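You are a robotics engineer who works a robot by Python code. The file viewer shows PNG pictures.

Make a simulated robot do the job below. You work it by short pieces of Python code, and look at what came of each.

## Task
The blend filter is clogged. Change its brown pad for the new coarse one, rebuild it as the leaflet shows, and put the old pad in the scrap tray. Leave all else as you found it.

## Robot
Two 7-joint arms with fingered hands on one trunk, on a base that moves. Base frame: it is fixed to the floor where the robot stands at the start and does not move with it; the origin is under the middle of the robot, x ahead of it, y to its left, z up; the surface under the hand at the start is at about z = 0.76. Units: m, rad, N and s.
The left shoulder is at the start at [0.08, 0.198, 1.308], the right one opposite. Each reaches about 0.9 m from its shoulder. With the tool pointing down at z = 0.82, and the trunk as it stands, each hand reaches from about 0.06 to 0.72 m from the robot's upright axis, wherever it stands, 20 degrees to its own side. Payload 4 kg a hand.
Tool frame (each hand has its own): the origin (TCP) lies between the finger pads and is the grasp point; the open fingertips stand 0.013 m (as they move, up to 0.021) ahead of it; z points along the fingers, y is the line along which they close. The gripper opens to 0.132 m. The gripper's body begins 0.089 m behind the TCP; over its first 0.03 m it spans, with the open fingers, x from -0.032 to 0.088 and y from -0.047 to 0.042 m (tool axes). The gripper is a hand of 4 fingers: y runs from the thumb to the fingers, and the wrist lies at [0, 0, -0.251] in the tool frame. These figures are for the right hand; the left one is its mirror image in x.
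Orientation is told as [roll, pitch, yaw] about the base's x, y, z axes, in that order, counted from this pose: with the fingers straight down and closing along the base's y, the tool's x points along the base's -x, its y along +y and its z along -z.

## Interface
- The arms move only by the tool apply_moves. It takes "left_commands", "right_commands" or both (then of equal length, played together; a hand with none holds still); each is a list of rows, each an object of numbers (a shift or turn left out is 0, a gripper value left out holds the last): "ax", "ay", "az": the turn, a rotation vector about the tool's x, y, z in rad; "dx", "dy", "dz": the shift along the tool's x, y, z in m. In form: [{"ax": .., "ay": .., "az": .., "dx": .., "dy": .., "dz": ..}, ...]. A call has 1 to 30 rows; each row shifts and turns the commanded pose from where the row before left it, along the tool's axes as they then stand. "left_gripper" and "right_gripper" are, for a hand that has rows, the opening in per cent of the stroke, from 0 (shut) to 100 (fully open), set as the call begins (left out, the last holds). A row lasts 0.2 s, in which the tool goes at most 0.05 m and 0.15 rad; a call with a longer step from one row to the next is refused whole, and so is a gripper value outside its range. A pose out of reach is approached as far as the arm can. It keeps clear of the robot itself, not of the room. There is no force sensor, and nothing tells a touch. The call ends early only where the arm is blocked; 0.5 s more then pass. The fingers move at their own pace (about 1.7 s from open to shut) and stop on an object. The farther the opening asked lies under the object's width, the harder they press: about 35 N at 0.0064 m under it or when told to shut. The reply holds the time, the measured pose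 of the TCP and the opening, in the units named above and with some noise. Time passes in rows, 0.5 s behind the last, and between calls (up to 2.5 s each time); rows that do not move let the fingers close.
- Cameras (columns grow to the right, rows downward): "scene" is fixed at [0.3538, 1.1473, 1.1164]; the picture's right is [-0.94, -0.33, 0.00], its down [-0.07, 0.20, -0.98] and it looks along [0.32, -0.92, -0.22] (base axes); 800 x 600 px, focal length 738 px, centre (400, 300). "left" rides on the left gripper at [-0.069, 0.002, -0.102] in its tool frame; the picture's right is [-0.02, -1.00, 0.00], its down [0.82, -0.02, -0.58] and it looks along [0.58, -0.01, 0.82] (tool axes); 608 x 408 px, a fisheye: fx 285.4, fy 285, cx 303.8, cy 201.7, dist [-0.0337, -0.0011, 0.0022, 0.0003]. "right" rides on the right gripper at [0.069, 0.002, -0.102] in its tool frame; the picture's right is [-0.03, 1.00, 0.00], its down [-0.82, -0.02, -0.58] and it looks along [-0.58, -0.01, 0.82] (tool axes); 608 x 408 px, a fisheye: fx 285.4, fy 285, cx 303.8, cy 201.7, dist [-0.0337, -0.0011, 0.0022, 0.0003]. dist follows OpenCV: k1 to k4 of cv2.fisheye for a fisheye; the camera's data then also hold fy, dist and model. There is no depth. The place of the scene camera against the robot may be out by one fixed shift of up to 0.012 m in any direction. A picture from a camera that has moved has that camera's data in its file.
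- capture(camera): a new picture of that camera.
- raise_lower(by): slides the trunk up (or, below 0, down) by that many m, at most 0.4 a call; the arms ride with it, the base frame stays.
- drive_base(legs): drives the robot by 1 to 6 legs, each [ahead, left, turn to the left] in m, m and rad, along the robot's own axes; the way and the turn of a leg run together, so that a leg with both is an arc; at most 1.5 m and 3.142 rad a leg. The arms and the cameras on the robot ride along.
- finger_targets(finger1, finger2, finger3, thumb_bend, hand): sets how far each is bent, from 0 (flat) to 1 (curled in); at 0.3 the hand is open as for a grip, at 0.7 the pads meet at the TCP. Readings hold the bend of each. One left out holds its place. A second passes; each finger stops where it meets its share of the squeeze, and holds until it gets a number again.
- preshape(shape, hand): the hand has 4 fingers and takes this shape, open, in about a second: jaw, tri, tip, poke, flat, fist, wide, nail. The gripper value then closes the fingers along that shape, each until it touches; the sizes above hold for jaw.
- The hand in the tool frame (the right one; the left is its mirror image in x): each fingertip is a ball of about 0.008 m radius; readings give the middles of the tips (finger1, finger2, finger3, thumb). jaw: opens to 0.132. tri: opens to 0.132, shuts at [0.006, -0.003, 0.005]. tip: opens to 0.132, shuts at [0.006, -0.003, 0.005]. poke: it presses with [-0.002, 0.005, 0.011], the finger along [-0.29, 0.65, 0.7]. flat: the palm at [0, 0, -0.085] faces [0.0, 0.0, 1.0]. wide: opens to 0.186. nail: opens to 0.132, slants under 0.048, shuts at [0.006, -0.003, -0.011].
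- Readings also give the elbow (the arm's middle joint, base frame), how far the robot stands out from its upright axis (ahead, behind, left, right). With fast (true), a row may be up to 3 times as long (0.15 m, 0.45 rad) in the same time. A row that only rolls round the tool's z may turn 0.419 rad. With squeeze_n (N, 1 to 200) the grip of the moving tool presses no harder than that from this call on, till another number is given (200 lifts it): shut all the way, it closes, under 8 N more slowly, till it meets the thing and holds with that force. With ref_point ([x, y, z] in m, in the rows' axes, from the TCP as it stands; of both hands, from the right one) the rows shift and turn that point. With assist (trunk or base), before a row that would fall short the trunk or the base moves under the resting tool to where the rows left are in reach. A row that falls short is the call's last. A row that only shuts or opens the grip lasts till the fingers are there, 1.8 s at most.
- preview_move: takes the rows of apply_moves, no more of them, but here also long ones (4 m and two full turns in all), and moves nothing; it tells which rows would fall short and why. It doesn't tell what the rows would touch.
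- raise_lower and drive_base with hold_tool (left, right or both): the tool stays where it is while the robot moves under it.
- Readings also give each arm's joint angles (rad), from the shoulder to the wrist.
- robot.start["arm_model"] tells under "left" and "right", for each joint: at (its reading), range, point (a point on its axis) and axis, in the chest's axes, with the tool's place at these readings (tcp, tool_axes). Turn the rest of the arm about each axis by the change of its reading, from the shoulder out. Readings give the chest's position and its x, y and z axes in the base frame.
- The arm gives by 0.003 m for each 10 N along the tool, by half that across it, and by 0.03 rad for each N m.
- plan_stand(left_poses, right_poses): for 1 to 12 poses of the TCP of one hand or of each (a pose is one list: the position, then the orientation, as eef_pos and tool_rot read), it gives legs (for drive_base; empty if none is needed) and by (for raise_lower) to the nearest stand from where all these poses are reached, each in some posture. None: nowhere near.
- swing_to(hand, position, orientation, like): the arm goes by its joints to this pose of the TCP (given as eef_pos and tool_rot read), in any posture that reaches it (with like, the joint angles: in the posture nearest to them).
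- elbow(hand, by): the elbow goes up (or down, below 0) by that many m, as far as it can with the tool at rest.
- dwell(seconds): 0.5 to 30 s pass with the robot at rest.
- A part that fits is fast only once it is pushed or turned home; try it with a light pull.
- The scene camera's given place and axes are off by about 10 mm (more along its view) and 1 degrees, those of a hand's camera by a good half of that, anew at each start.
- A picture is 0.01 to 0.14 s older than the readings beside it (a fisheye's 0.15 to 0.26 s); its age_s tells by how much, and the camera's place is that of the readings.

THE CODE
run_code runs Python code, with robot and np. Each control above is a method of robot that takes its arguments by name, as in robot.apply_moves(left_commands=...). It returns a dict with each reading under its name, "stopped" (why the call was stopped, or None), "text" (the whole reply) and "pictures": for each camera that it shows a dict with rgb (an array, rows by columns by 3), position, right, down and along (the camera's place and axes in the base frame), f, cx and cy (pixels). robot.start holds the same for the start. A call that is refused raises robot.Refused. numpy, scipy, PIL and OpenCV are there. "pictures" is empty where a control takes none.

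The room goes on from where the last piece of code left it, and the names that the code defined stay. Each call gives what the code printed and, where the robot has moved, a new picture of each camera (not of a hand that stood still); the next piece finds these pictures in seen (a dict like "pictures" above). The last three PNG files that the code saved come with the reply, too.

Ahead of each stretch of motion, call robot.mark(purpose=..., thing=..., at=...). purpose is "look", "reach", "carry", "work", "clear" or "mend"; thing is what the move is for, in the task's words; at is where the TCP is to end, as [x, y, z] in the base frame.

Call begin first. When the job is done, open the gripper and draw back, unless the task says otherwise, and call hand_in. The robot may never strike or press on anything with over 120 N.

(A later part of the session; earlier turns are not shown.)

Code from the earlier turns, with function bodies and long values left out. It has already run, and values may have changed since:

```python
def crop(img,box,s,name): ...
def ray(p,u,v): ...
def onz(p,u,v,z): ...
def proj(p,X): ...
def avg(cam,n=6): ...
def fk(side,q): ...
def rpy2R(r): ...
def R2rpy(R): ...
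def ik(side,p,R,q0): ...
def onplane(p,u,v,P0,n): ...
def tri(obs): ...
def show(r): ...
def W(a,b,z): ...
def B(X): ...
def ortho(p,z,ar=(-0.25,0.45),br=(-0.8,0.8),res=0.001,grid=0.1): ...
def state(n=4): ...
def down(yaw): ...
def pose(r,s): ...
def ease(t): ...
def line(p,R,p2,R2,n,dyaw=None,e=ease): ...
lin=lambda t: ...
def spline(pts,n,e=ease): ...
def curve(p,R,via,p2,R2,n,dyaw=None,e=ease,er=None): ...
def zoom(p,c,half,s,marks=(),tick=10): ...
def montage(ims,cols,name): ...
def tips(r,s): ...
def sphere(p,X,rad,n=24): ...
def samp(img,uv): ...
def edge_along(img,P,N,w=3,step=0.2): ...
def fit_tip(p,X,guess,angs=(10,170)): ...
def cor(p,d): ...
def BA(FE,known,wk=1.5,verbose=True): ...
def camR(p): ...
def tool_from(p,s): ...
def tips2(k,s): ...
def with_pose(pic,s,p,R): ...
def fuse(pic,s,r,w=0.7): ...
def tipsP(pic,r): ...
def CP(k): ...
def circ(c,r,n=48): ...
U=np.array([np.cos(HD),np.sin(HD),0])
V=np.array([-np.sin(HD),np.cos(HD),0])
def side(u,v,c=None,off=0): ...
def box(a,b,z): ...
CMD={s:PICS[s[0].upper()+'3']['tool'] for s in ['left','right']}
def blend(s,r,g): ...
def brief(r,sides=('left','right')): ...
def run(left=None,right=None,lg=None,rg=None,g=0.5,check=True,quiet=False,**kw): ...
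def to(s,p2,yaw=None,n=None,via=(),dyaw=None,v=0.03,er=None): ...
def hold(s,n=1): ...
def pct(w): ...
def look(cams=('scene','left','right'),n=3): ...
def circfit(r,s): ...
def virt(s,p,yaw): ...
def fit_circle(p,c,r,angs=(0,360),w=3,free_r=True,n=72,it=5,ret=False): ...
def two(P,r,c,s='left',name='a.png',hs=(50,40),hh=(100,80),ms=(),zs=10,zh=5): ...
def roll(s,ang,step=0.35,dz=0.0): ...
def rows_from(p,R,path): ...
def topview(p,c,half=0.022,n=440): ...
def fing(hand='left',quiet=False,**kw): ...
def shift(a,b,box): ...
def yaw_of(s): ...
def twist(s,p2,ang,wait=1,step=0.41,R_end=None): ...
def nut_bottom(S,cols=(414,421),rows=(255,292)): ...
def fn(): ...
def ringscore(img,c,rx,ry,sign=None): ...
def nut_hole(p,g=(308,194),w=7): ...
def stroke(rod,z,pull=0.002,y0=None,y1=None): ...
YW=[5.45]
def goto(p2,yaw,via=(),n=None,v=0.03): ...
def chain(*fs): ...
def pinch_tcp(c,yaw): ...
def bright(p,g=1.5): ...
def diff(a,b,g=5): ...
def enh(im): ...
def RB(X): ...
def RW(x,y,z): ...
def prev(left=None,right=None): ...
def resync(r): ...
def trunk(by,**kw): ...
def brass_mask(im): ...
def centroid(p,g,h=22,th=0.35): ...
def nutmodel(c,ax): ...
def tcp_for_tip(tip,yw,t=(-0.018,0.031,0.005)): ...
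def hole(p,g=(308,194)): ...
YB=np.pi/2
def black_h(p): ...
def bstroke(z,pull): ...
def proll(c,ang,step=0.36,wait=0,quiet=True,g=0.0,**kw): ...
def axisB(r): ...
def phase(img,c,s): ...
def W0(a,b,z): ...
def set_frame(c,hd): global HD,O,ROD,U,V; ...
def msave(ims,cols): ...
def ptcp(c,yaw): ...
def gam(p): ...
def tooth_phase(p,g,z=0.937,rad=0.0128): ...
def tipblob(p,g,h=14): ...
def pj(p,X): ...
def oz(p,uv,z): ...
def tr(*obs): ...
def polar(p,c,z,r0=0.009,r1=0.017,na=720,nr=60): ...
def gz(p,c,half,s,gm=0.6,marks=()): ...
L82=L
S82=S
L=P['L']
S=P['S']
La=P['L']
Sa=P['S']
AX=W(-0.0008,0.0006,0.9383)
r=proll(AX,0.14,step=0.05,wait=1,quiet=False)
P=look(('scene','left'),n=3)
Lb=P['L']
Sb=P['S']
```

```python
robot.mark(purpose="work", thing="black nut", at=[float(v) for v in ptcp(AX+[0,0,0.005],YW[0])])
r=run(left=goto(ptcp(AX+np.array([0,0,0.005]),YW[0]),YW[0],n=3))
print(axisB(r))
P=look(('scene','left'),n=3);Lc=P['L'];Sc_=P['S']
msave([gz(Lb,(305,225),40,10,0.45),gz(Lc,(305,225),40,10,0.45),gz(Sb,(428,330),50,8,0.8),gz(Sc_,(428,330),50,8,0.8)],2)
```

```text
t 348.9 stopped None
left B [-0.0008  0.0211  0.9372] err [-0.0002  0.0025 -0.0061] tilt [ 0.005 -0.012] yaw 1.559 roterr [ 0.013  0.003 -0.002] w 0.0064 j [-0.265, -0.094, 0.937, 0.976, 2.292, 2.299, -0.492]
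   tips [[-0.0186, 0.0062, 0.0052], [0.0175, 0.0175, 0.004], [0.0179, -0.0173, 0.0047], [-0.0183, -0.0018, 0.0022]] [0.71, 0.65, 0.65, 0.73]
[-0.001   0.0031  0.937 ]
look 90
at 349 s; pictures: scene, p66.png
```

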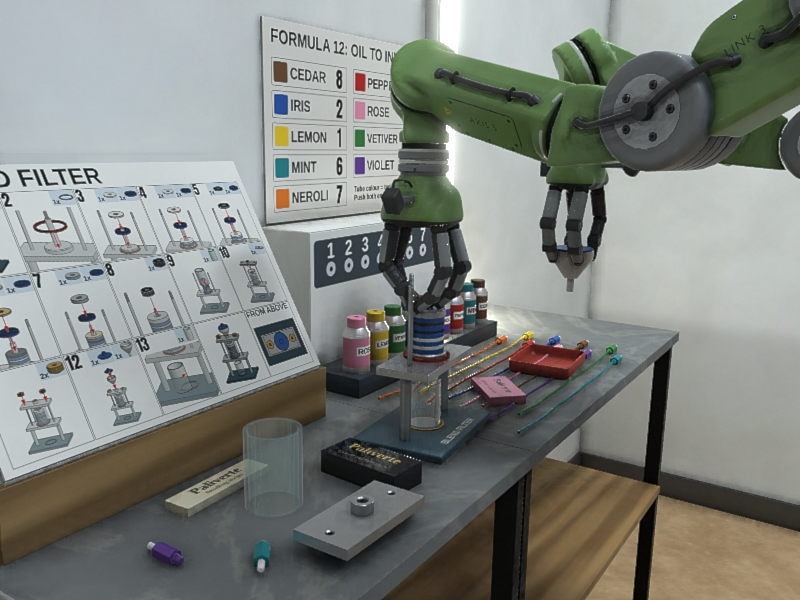

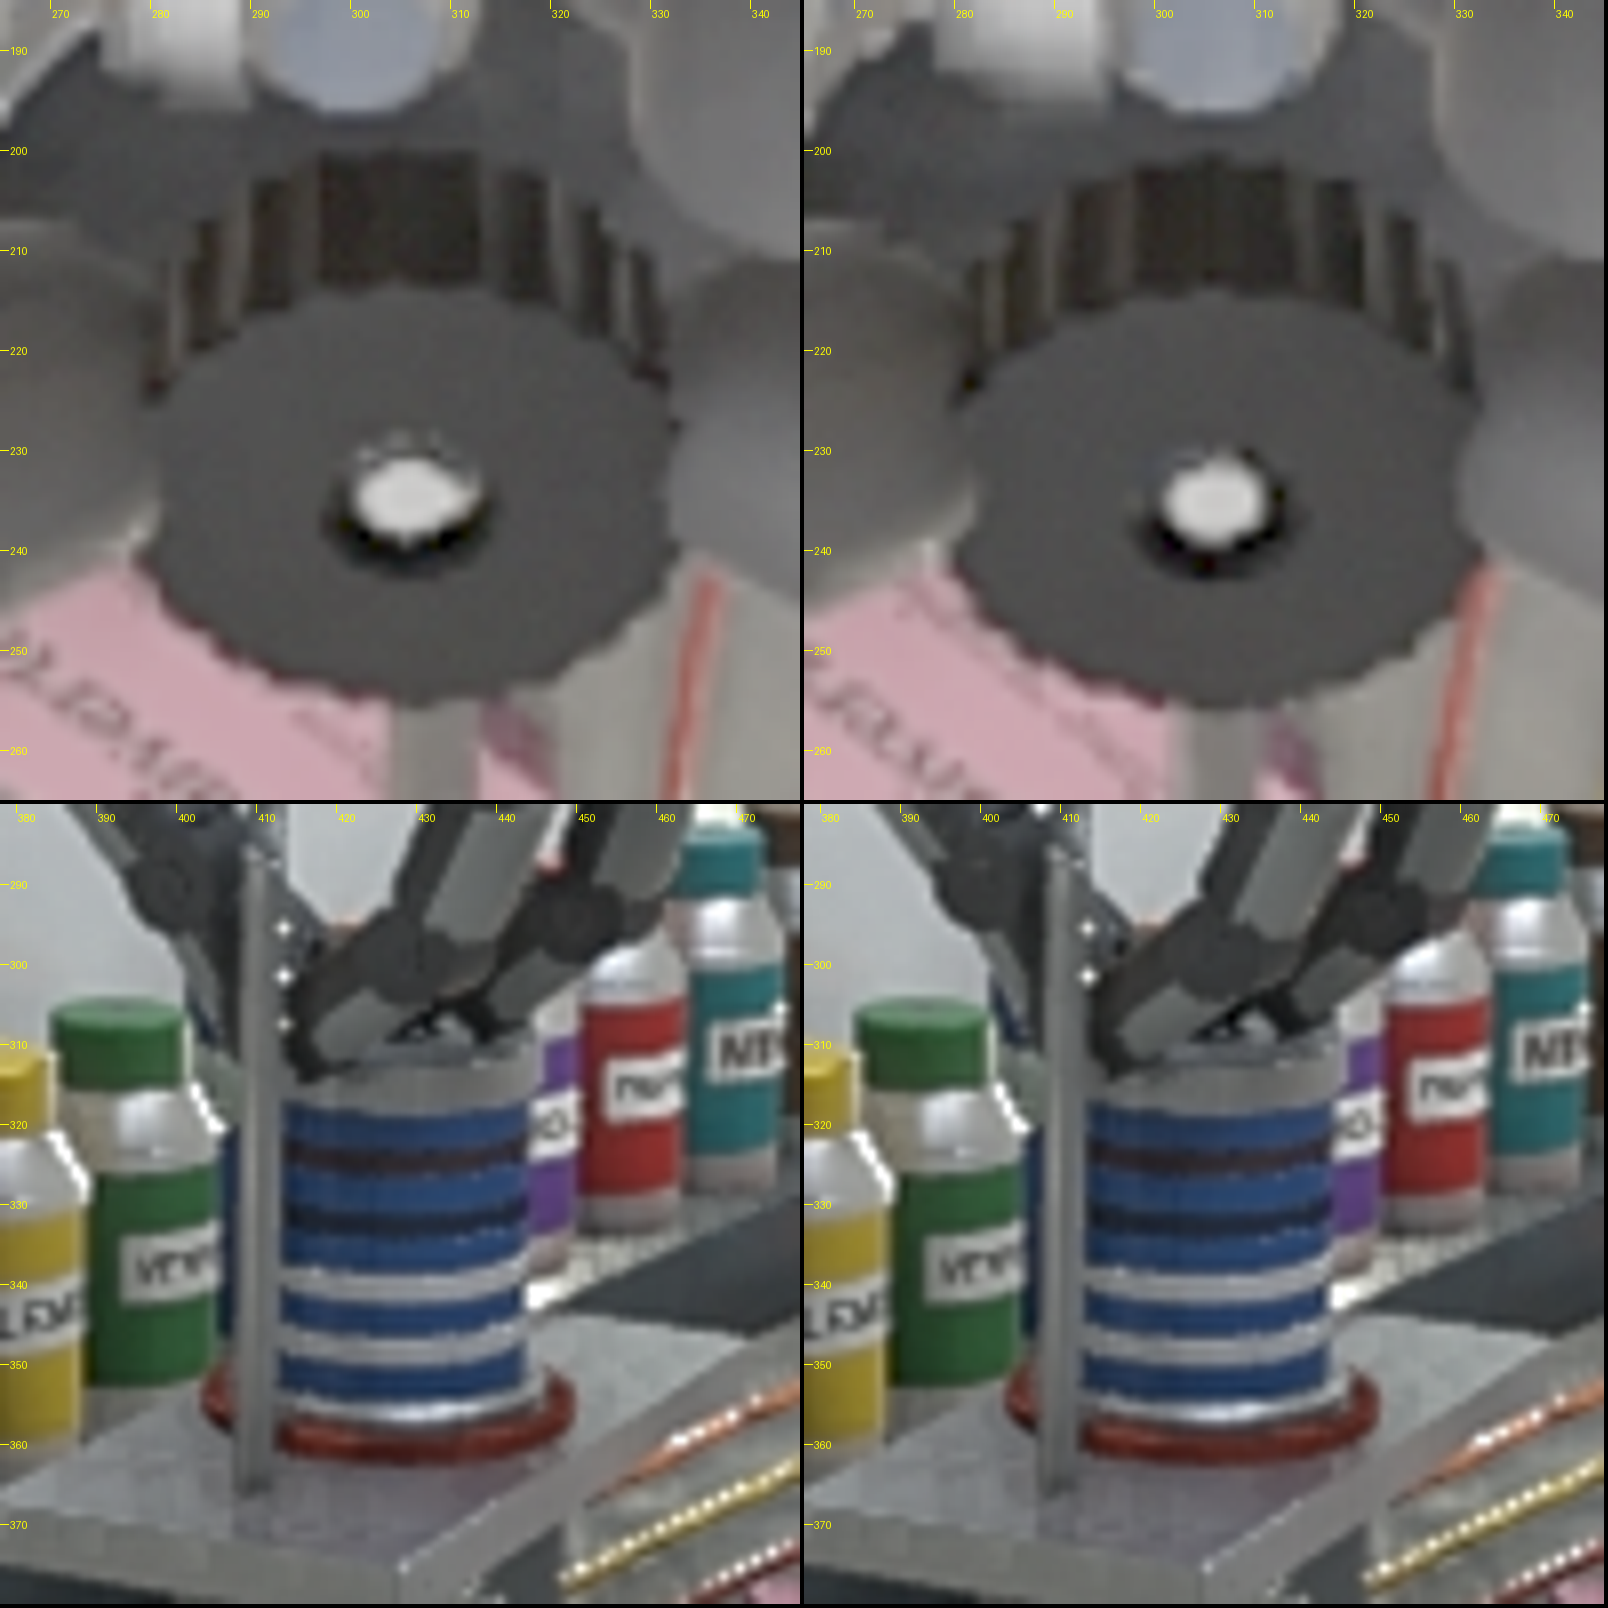

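```python
robot.mark(purpose="work", thing="black nut", at=[float(v) for v in ptcp(AX+[0,0,0.009],YW[0])])
pth=chain(lambda:goto(ptcp(AX+np.array([0,0,0.009]),YW[0]),YW[0],n=2),lambda:hold('left',2))
print(len(pth))
r=run(left=pth)
print(axisB(r))
P=look(('scene','left'),n=3);Ld=P['L'];Sd=P['S']
msave([gz(Lc,(305,225),40,10,0.45),gz(Ld,(305,225),40,10,0.45),gz(Sc_,(428,370),90,4,0.8),gz(Sd,(428,370),90,4,0.8)],2)
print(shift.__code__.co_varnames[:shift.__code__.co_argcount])
```

```text
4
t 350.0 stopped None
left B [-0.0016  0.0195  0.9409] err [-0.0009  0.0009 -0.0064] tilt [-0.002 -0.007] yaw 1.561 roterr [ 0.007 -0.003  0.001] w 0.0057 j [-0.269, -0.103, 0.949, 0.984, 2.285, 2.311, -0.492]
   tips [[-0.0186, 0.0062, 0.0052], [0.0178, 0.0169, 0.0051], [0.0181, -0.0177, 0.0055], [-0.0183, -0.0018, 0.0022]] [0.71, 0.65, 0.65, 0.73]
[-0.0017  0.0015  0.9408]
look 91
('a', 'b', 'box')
at 350 s; pictures: scene, left, p67.png
```

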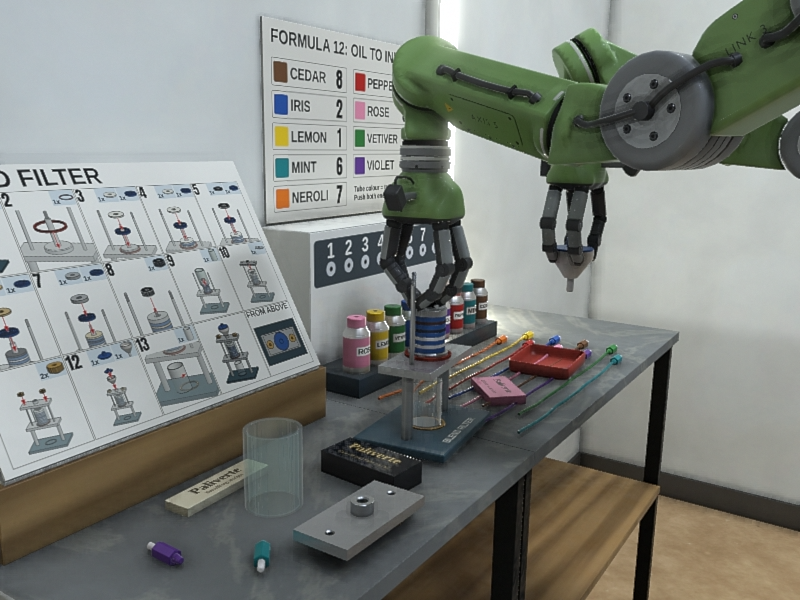

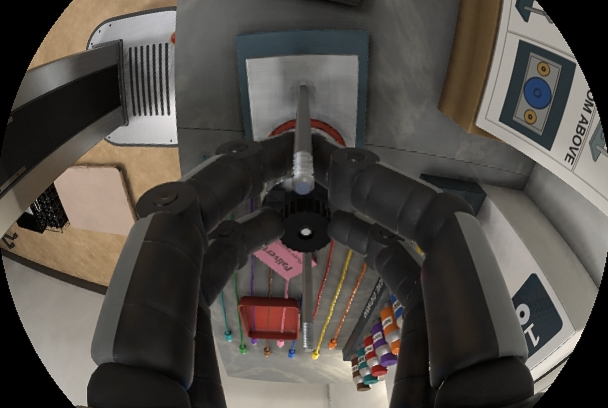

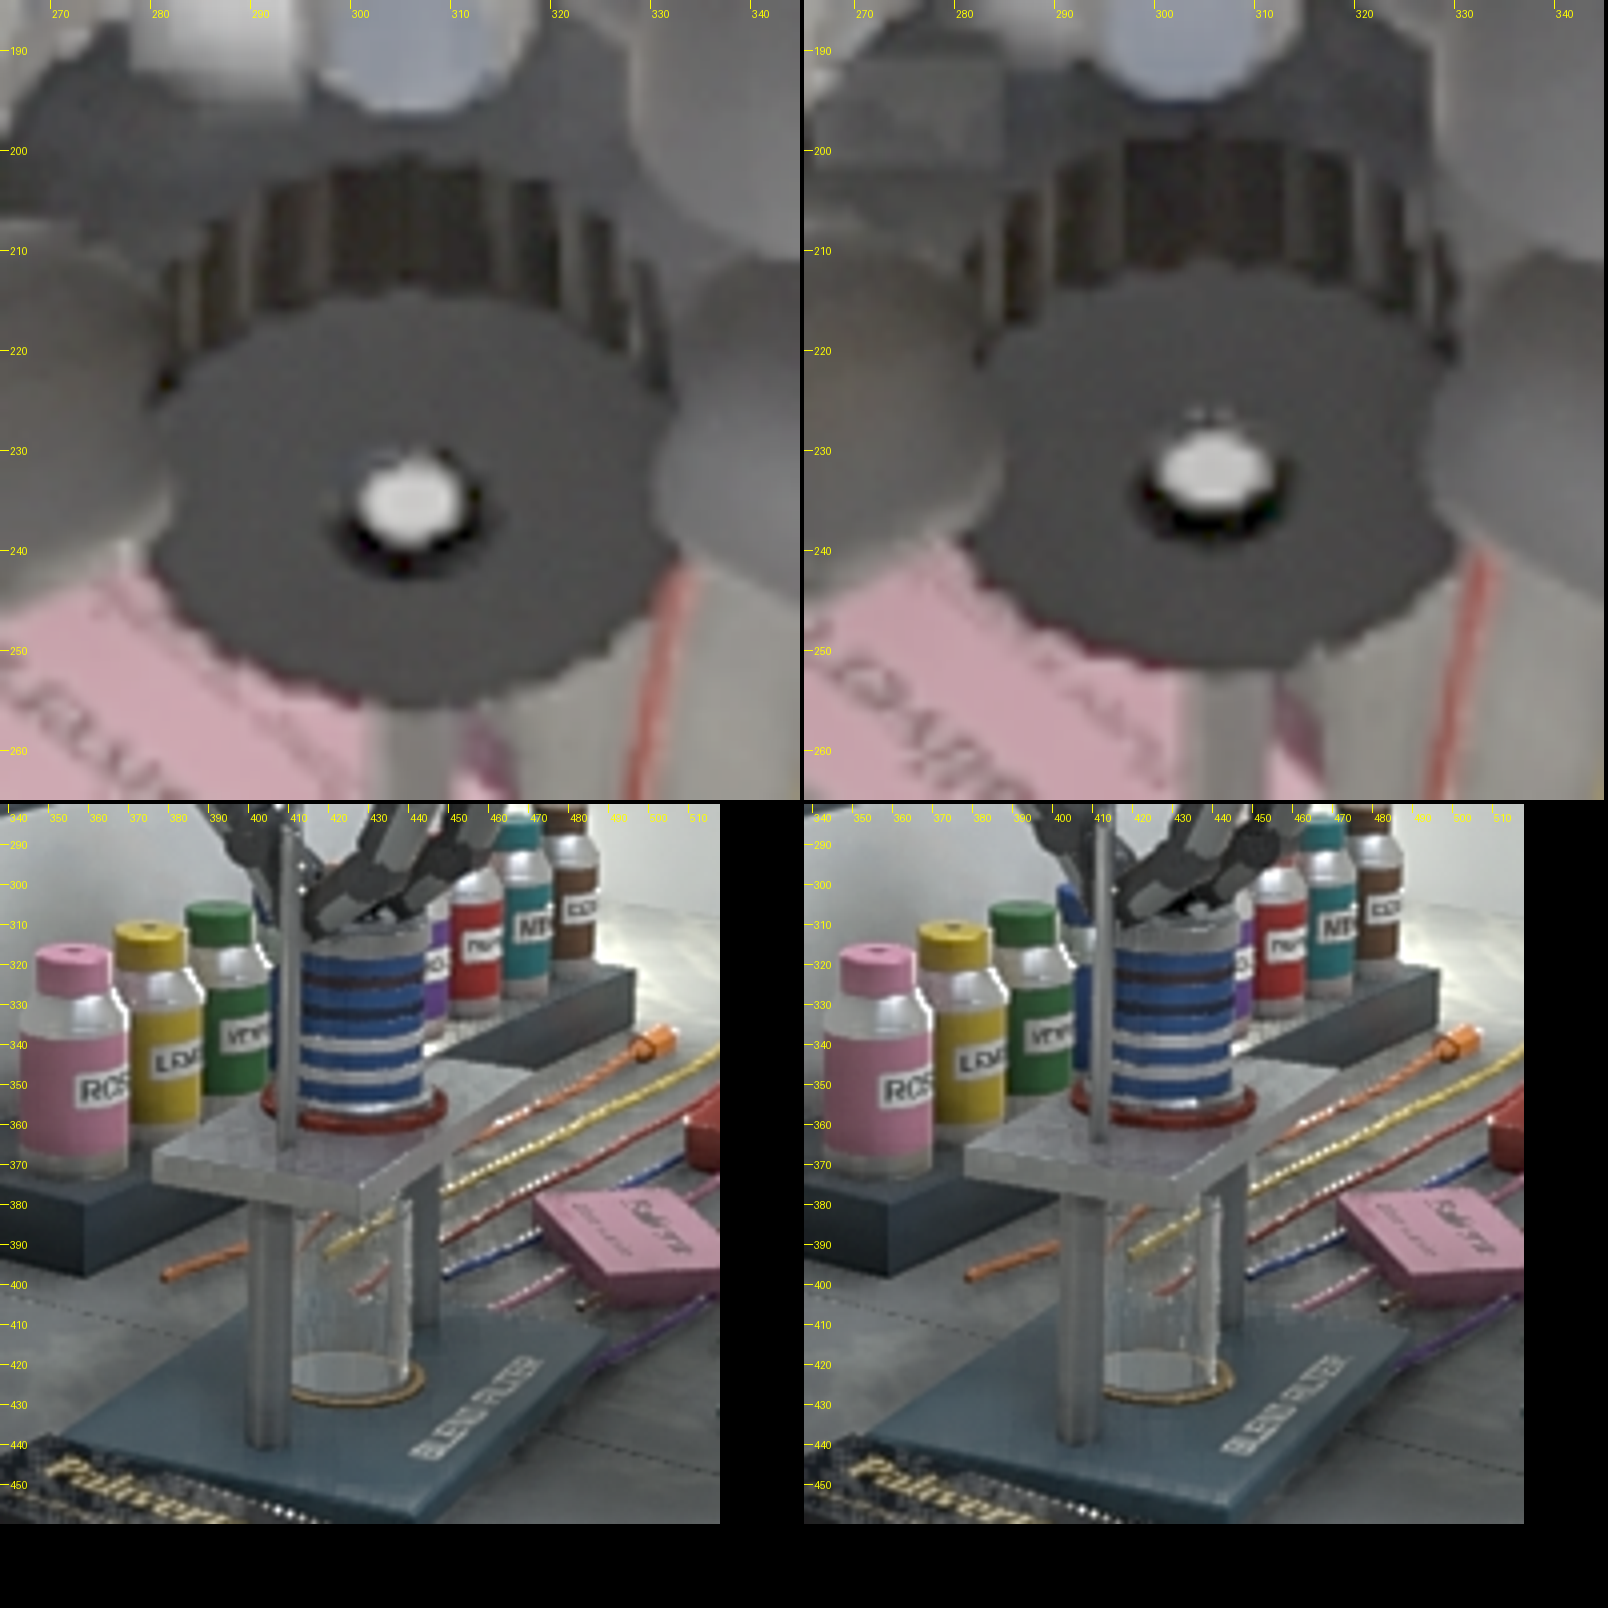

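```python
robot.mark(purpose="work", thing="black nut", at=[float(v) for v in ptcp(AX,YW[0])])
pth=chain(lambda:goto(ptcp(AX+np.array([0,0,0.005]),YW[0]),YW[0],n=2),lambda:goto(ptcp(AX+np.array([0,0,0.001]),YW[0]),YW[0],n=2),lambda:hold('left',1))
r=run(left=pth)
print(axisB(r))
P=look(('scene','left'),n=3);Le=P['L'];Se=P['S']
print(shift(Sb,Se,(375,345,470,385)),shift(Sb,Se,(360,420,480,460)),shift(Sb,Sd,(375,345,470,385)))
```

```text
t 351.1 stopped None
left B [-0.0006  0.0181  0.9409] err [-0.     -0.0005  0.0016] tilt [-0.005 -0.006] yaw 1.561 roterr [ 0.005 -0.006 -0.   ] w 0.0057 j [-0.267, -0.096, 0.942, 0.983, 2.293, 2.3, -0.489]
   tips [[-0.0186, 0.0062, 0.0052], [0.0178, 0.0169, 0.0051], [0.0178, -0.0166, 0.0036], [-0.0183, -0.0018, 0.0022]] [0.71, 0.65, 0.65, 0.73]
[-0.0008  0.0001  0.9408]
look 92
Traceback (most recent call last):
  File "code115", line 6, in <module>
    print(shift(Sb,Se,(375,345,470,385)),shift(Sb,Se,(360,420,480,460)),shift(Sb,Sd,(375,345,470,385)))
          ~~~~~^^^^^^^^^^^^^^^^^^^^^^^^^
  File "code32", line 5, in shift
    x0,y0,x1,y1=box; A=cv2.cvtColor(a,cv2.COLOR_RGB2GRAY).astype(np.float32); Bm=cv2.cvtColor(b,cv2.COLOR_RGB2GRAY).astype(np.float32)
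                       ~~~~~~~~~~~~^^^^^^^^^^^^^^^^^^^^^^
cv2.error: OpenCV(4.12.0) :-1: error: (-5:Bad argument) in function 'cvtColor'
> Overload resolution failed:
>  - src is not a numpy array, neither a scalar
>  - Expected Ptr<cv::UMat> for argument 'src'
at 351 s; pictures: scene
```

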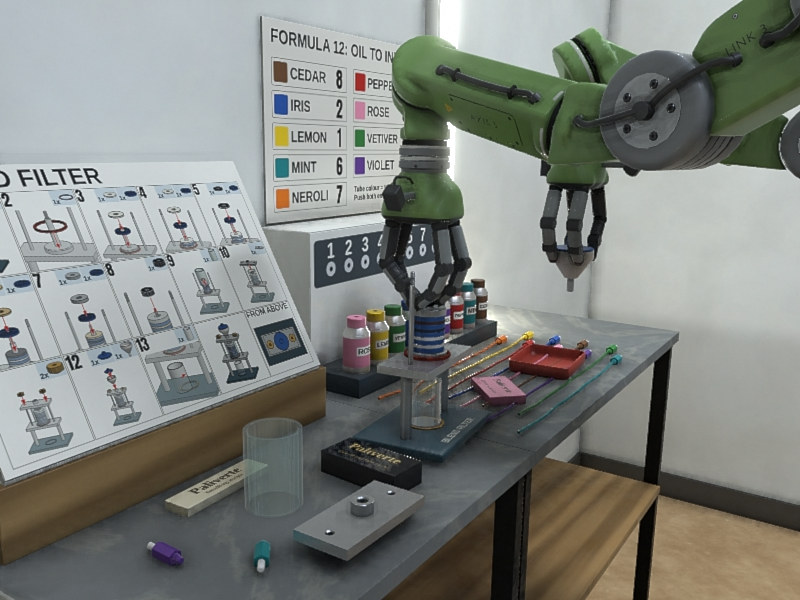

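```python
def u8(p): return np.asarray(p['rgb']).clip(0,255).astype(np.uint8)
def sh(a,b,box): return np.round(shift(u8(a),u8(b),box),2)
print(sh(Sb,Se,(375,345,470,385)),sh(Sb,Se,(360,420,480,460)),sh(Sb,Sd,(375,345,470,385)))
ims=[gz(CP('S69'),(432,310),25,12,0.8),gz(CP('S70'),(432,310),25,12,0.8),gz(S82,(428,310),25,12,0.8),
     gz(CP('L70'),(306,138),30,10,0.5),gz(CP('L71'),(306,195),30,10,0.5),gz(L82,(305,230),30,10,0.5)]
msave(ims,3)
msave([gz(Le,(306,205),80,5,0.5),gz(Se,(428,300),50,8,0.8)],2)
```

```text
[ 0.47 -0.63] [ 0.07 -0.34] [ 1.26 -0.81]
at 351 s; pictures: p68.png, p69.png
```

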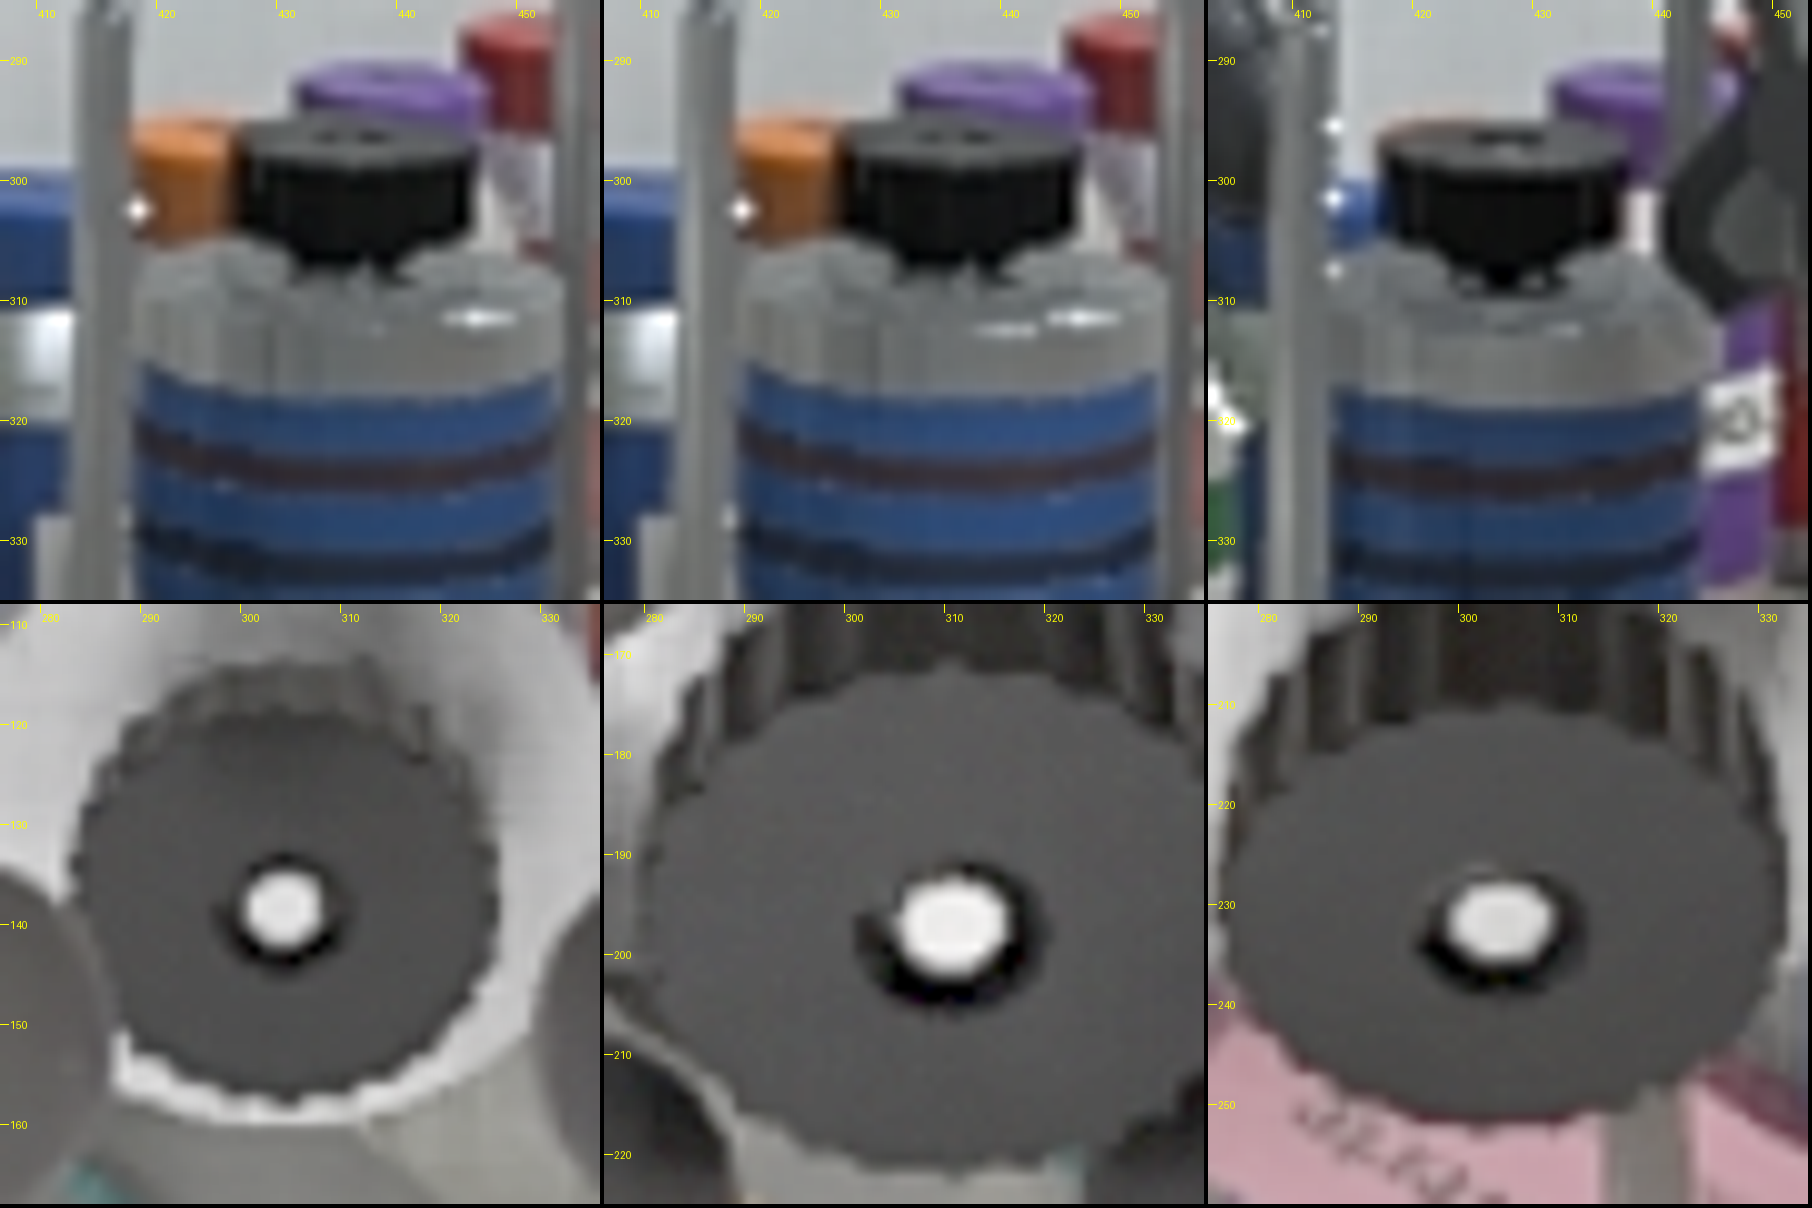

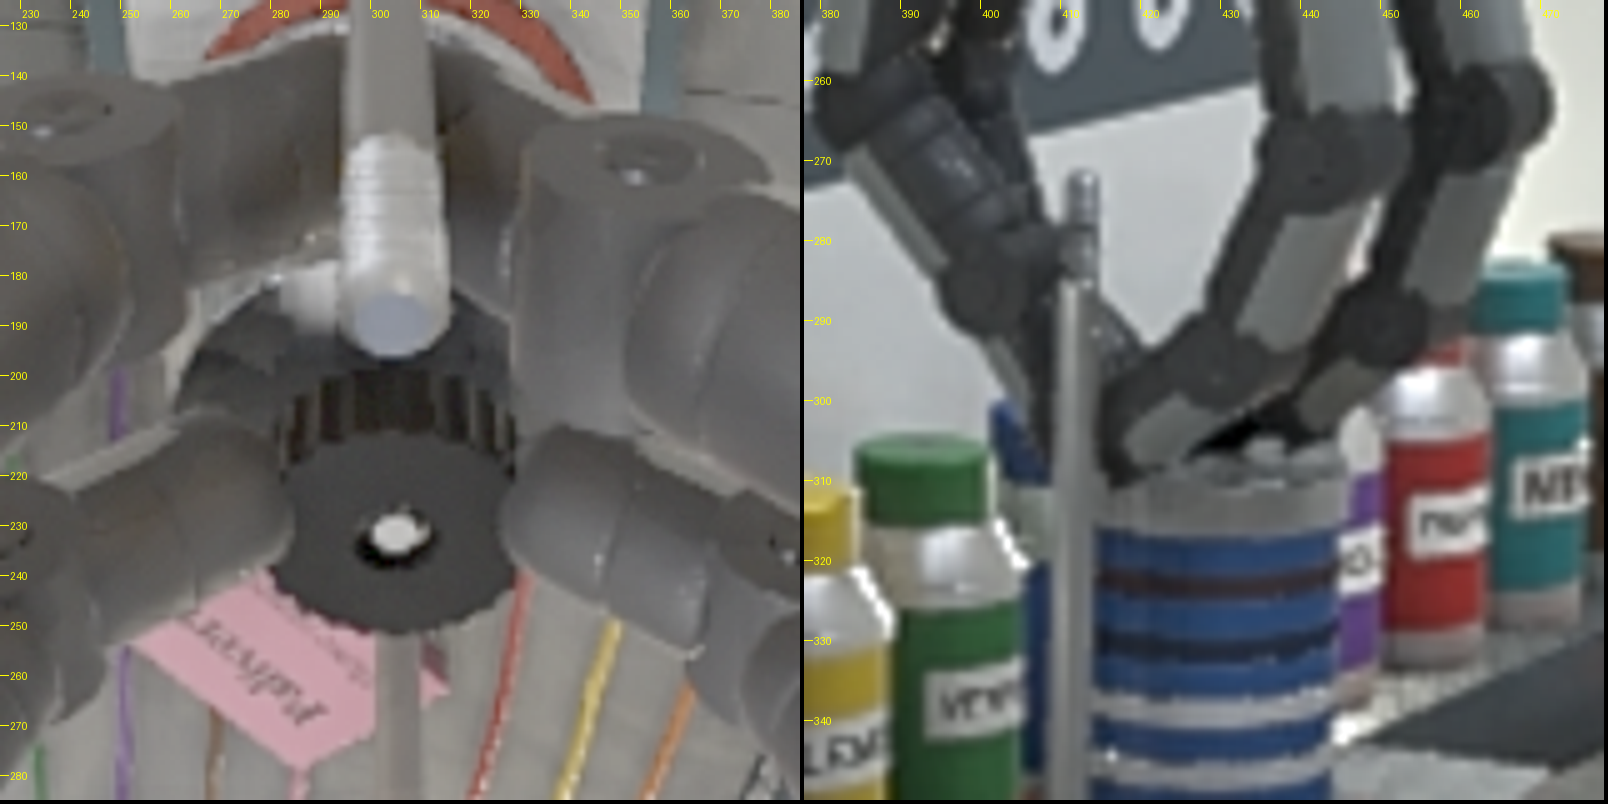

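```python
pC,RC=CMD['left']
CMD['left']=(pC+0.0005*U-0.0015*V+np.array([0,0,0.0054]),RC) if isinstance(CMD['left'],tuple) else [pC+0.0005*U-0.0015*V+np.array([0,0,0.0054]),RC]
AX=W(-0.0008,0.0,0.9390)
robot.mark(purpose="work", thing="black nut", at=[float(v) for v in ptcp(AX,YW[0])])
r=run(left=chain(lambda:goto(ptcp(AX,YW[0]),YW[0],n=3),lambda:hold('left',2)),g=0.0)
print(axisB(r))
P=look(('scene','left'),n=3);Le=P['L'];Se=P['S']
print(sh(Sb,Se,(375,345,470,385)),sh(Sb,Se,(360,420,480,460)))
msave([gz(Le,(306,205),80,5,0.5),gz(Se,(428,300),50,8,0.8)],2)
```

```text
t 352.2 stopped None
left B [-0.0006  0.022   0.9396] err [0.     0.004  0.0006] tilt [-0.006  0.003] yaw 1.558 roterr [-0.004 -0.005 -0.003] w 0.0057 j [-0.26, -0.093, 0.93, 0.986, 2.307, 2.288, -0.489]
   tips [[-0.0186, 0.0062, 0.0052], [0.0179, 0.0188, 0.005], [0.0178, -0.0166, 0.0036], [-0.0183, -0.0018, 0.0022]] [0.71, 0.65, 0.66, 0.73]
[-0.0008  0.004   0.9397]
look 93
[0.05 0.09] [0.08 0.08]
at 352 s; pictures: scene, p70.png
```

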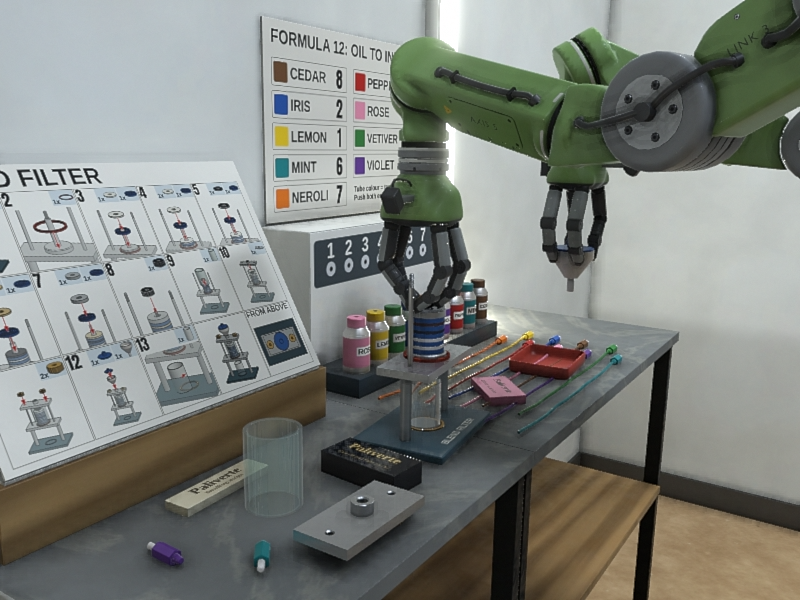

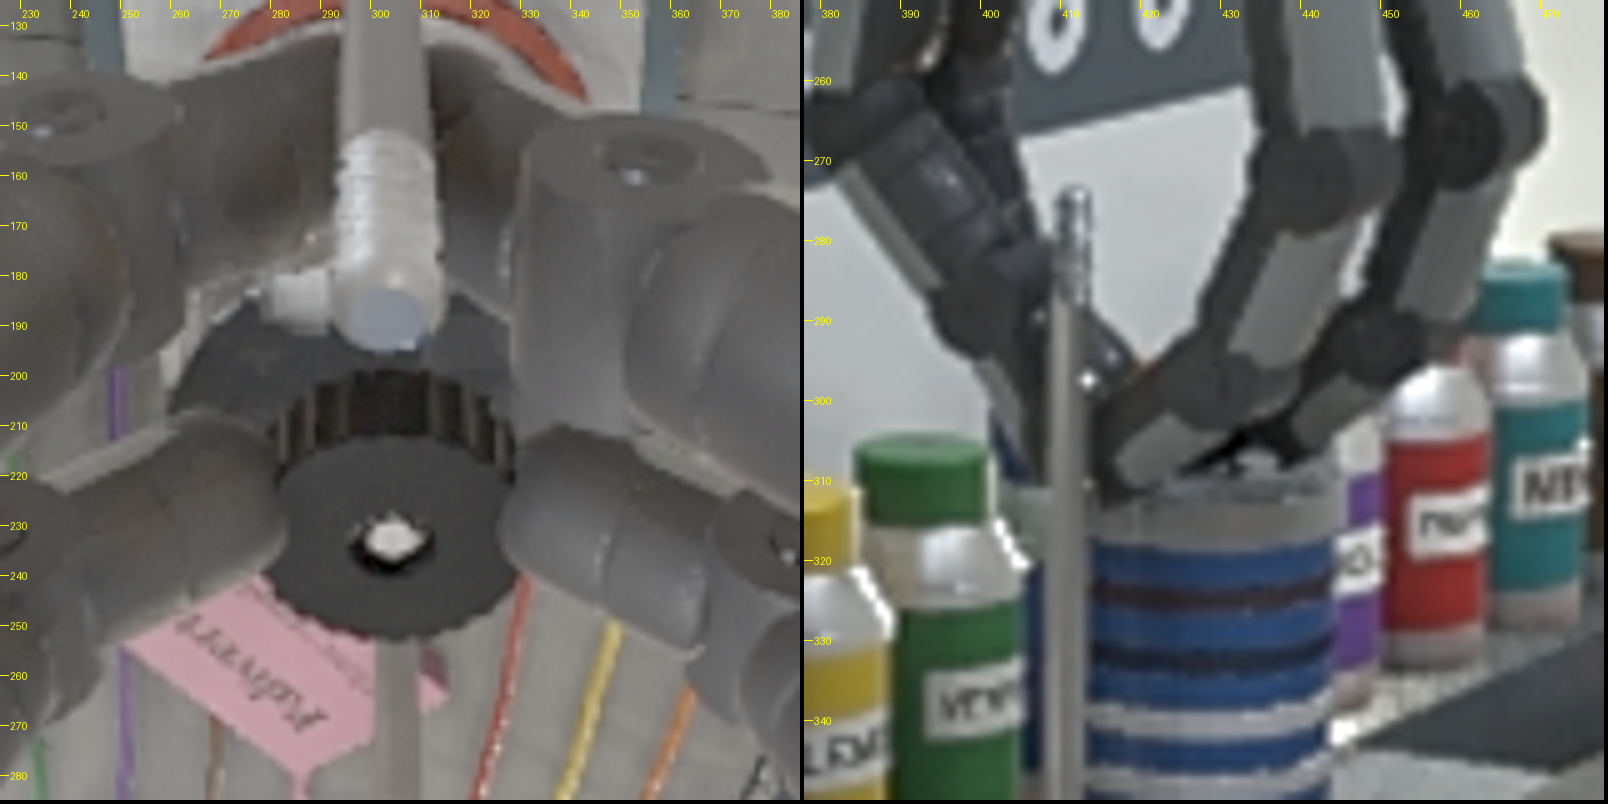

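```python
AX=W(-0.0005,-0.0007,0.9400)
robot.mark(purpose="reach", thing="black nut", at=[float(v) for v in AX])
r=run(left=chain(lambda:hold('left',3),lambda:goto(AX,YB-0.3,n=5),lambda:hold('left',2)),lg=pct(0.032))
P=look(('scene','left'),n=3);L=P['L'];S=P['S']
print(pj(L,W(-0.0005,-0.0007,0.9375)))
msave([gz(L,(306,195),70,6,0.5),gz(S,(428,300),50,8,0.8)],2)
```

```text
t 355.0 stopped None
left B [ 0.     -0.0009  0.9383] err [ 0.0005 -0.0002 -0.0017] tilt [0.    0.009] yaw 1.272 roterr [-0.008  0.004  0.002] w 0.0317 j [-0.297, -0.07, 0.946, 0.932, 2.332, 2.265, -0.723]
   tips [[-0.0175, 0.0244, 0.0045], [0.018, 0.0239, 0.0053], [0.0169, -0.0233, 0.0057], [-0.0188, -0.0243, 0.0056]] [0.6, 0.6, 0.6, 0.61]
look 94
[306.75903552 196.48165339]
at 355 s; pictures: scene, left, p71.png
```

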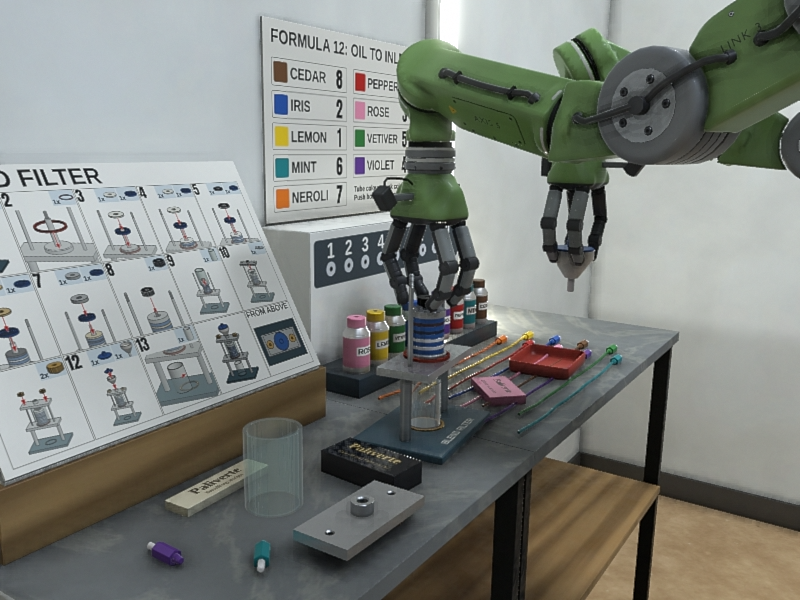

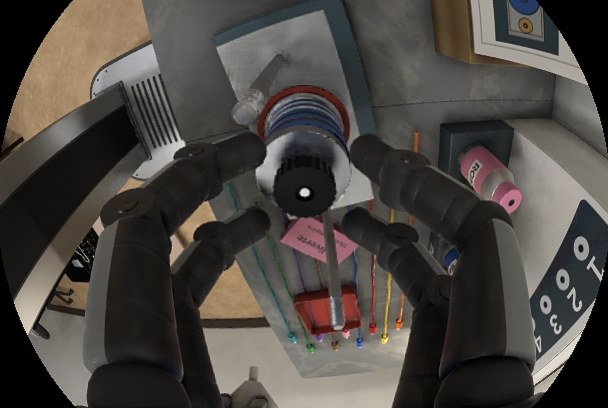

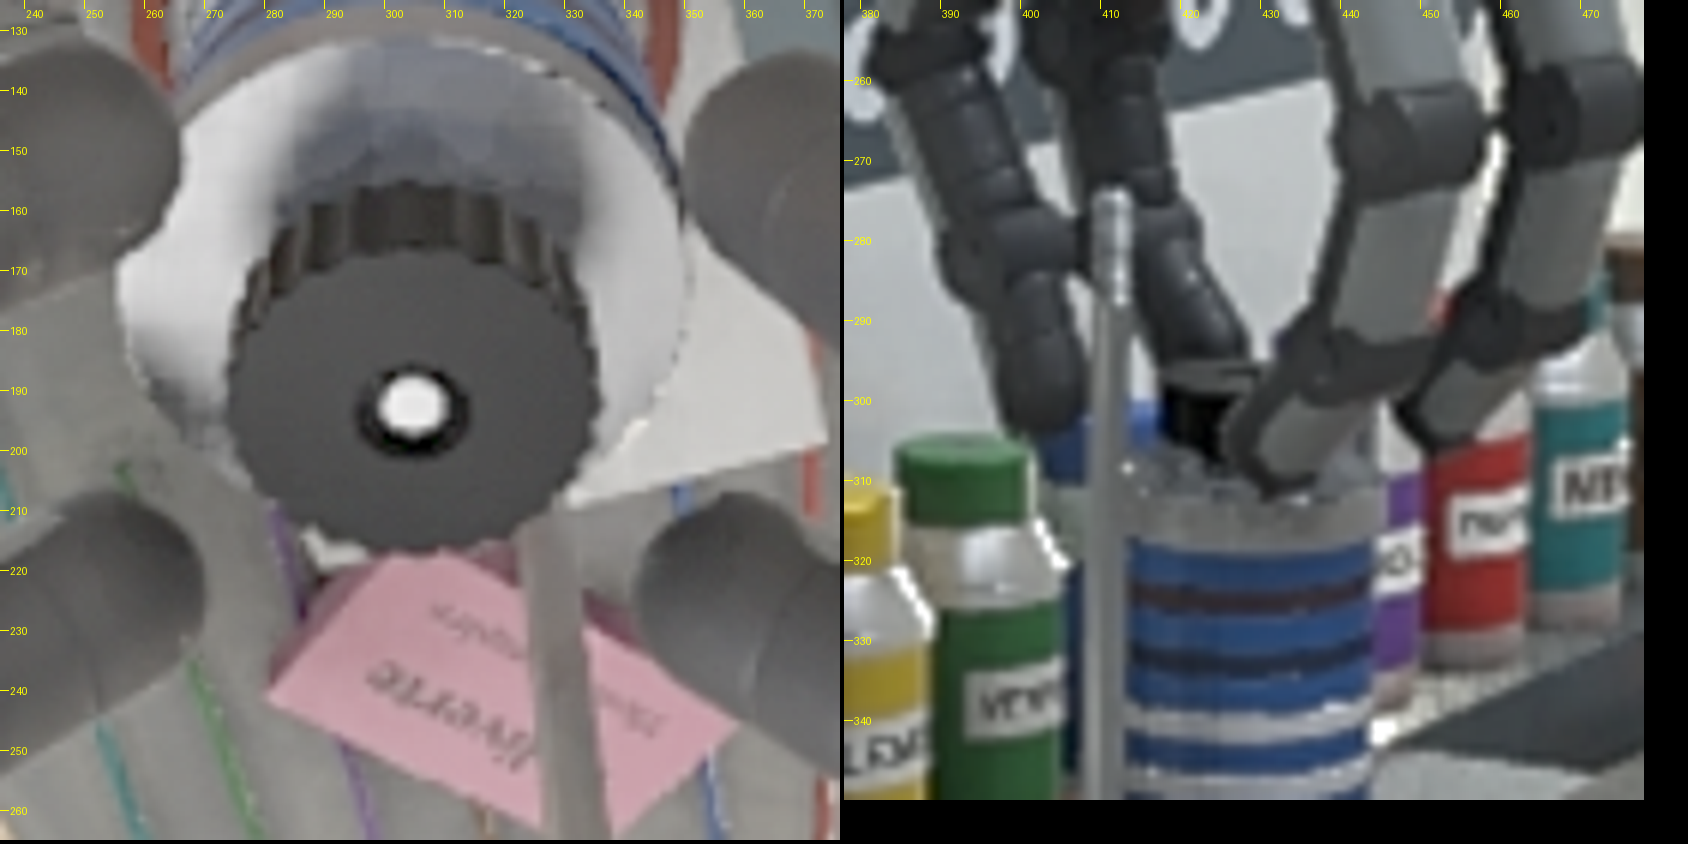

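```python
robot.mark(purpose="work", thing="black nut", at=[float(v) for v in AX])
r=run(left=hold('left',8),lg=0,g=0.0)
P=look(('scene','left'),n=3);La=P['L'];Sa=P['S']
r=run(left=chain(lambda:goto(AX,YB+0.093,n=6),lambda:hold('left',1)),g=0.0)
P=look(('scene','left'),n=3);Lb=P['L'];Sb=P['S']
msave([gz(La,(305,196),40,10,0.45),gz(Lb,(305,196),40,10,0.45),gz(Sa,(428,310),50,8,0.8),gz(Sb,(428,310),50,8,0.8)],2)
```

```text
t 357.8 stopped None
left B [-0.0004 -0.0005  0.9381] err [-0.0002  0.0003 -0.001 ] tilt [0.    0.009] yaw 1.272 roterr [-0.004  0.002  0.001] w 0.0002 j [-0.297, -0.072, 0.946, 0.932, 2.332, 2.265, -0.723]
   tips [[-0.0181, 0.0073, 0.0047], [0.0178, 0.0059, 0.0047], [0.0178, -0.0039, 0.0033], [-0.019, -0.0027, 0.0041]] [0.71, 0.71, 0.72, 0.7]
look 95
t 359.5 stopped None
left B [-0.0014 -0.0002  0.9407] err [-0.0009  0.0005  0.0007] tilt [0.001 0.007] yaw 1.664 roterr [-0.007  0.001 -0.   ] w 0.0002 j [-0.297, -0.051, 0.892, 0.988, 2.306, 2.304, -0.354]
   tips [[-0.018, 0.0056, 0.0036], [0.0181, 0.0039, 0.0029], [0.0185, -0.0019, 0.0027], [-0.0184, -0.0004, 0.0031]] [0.71, 0.72, 0.73, 0.71]
look 96
at 360 s; pictures: scene, left, p72.png
```

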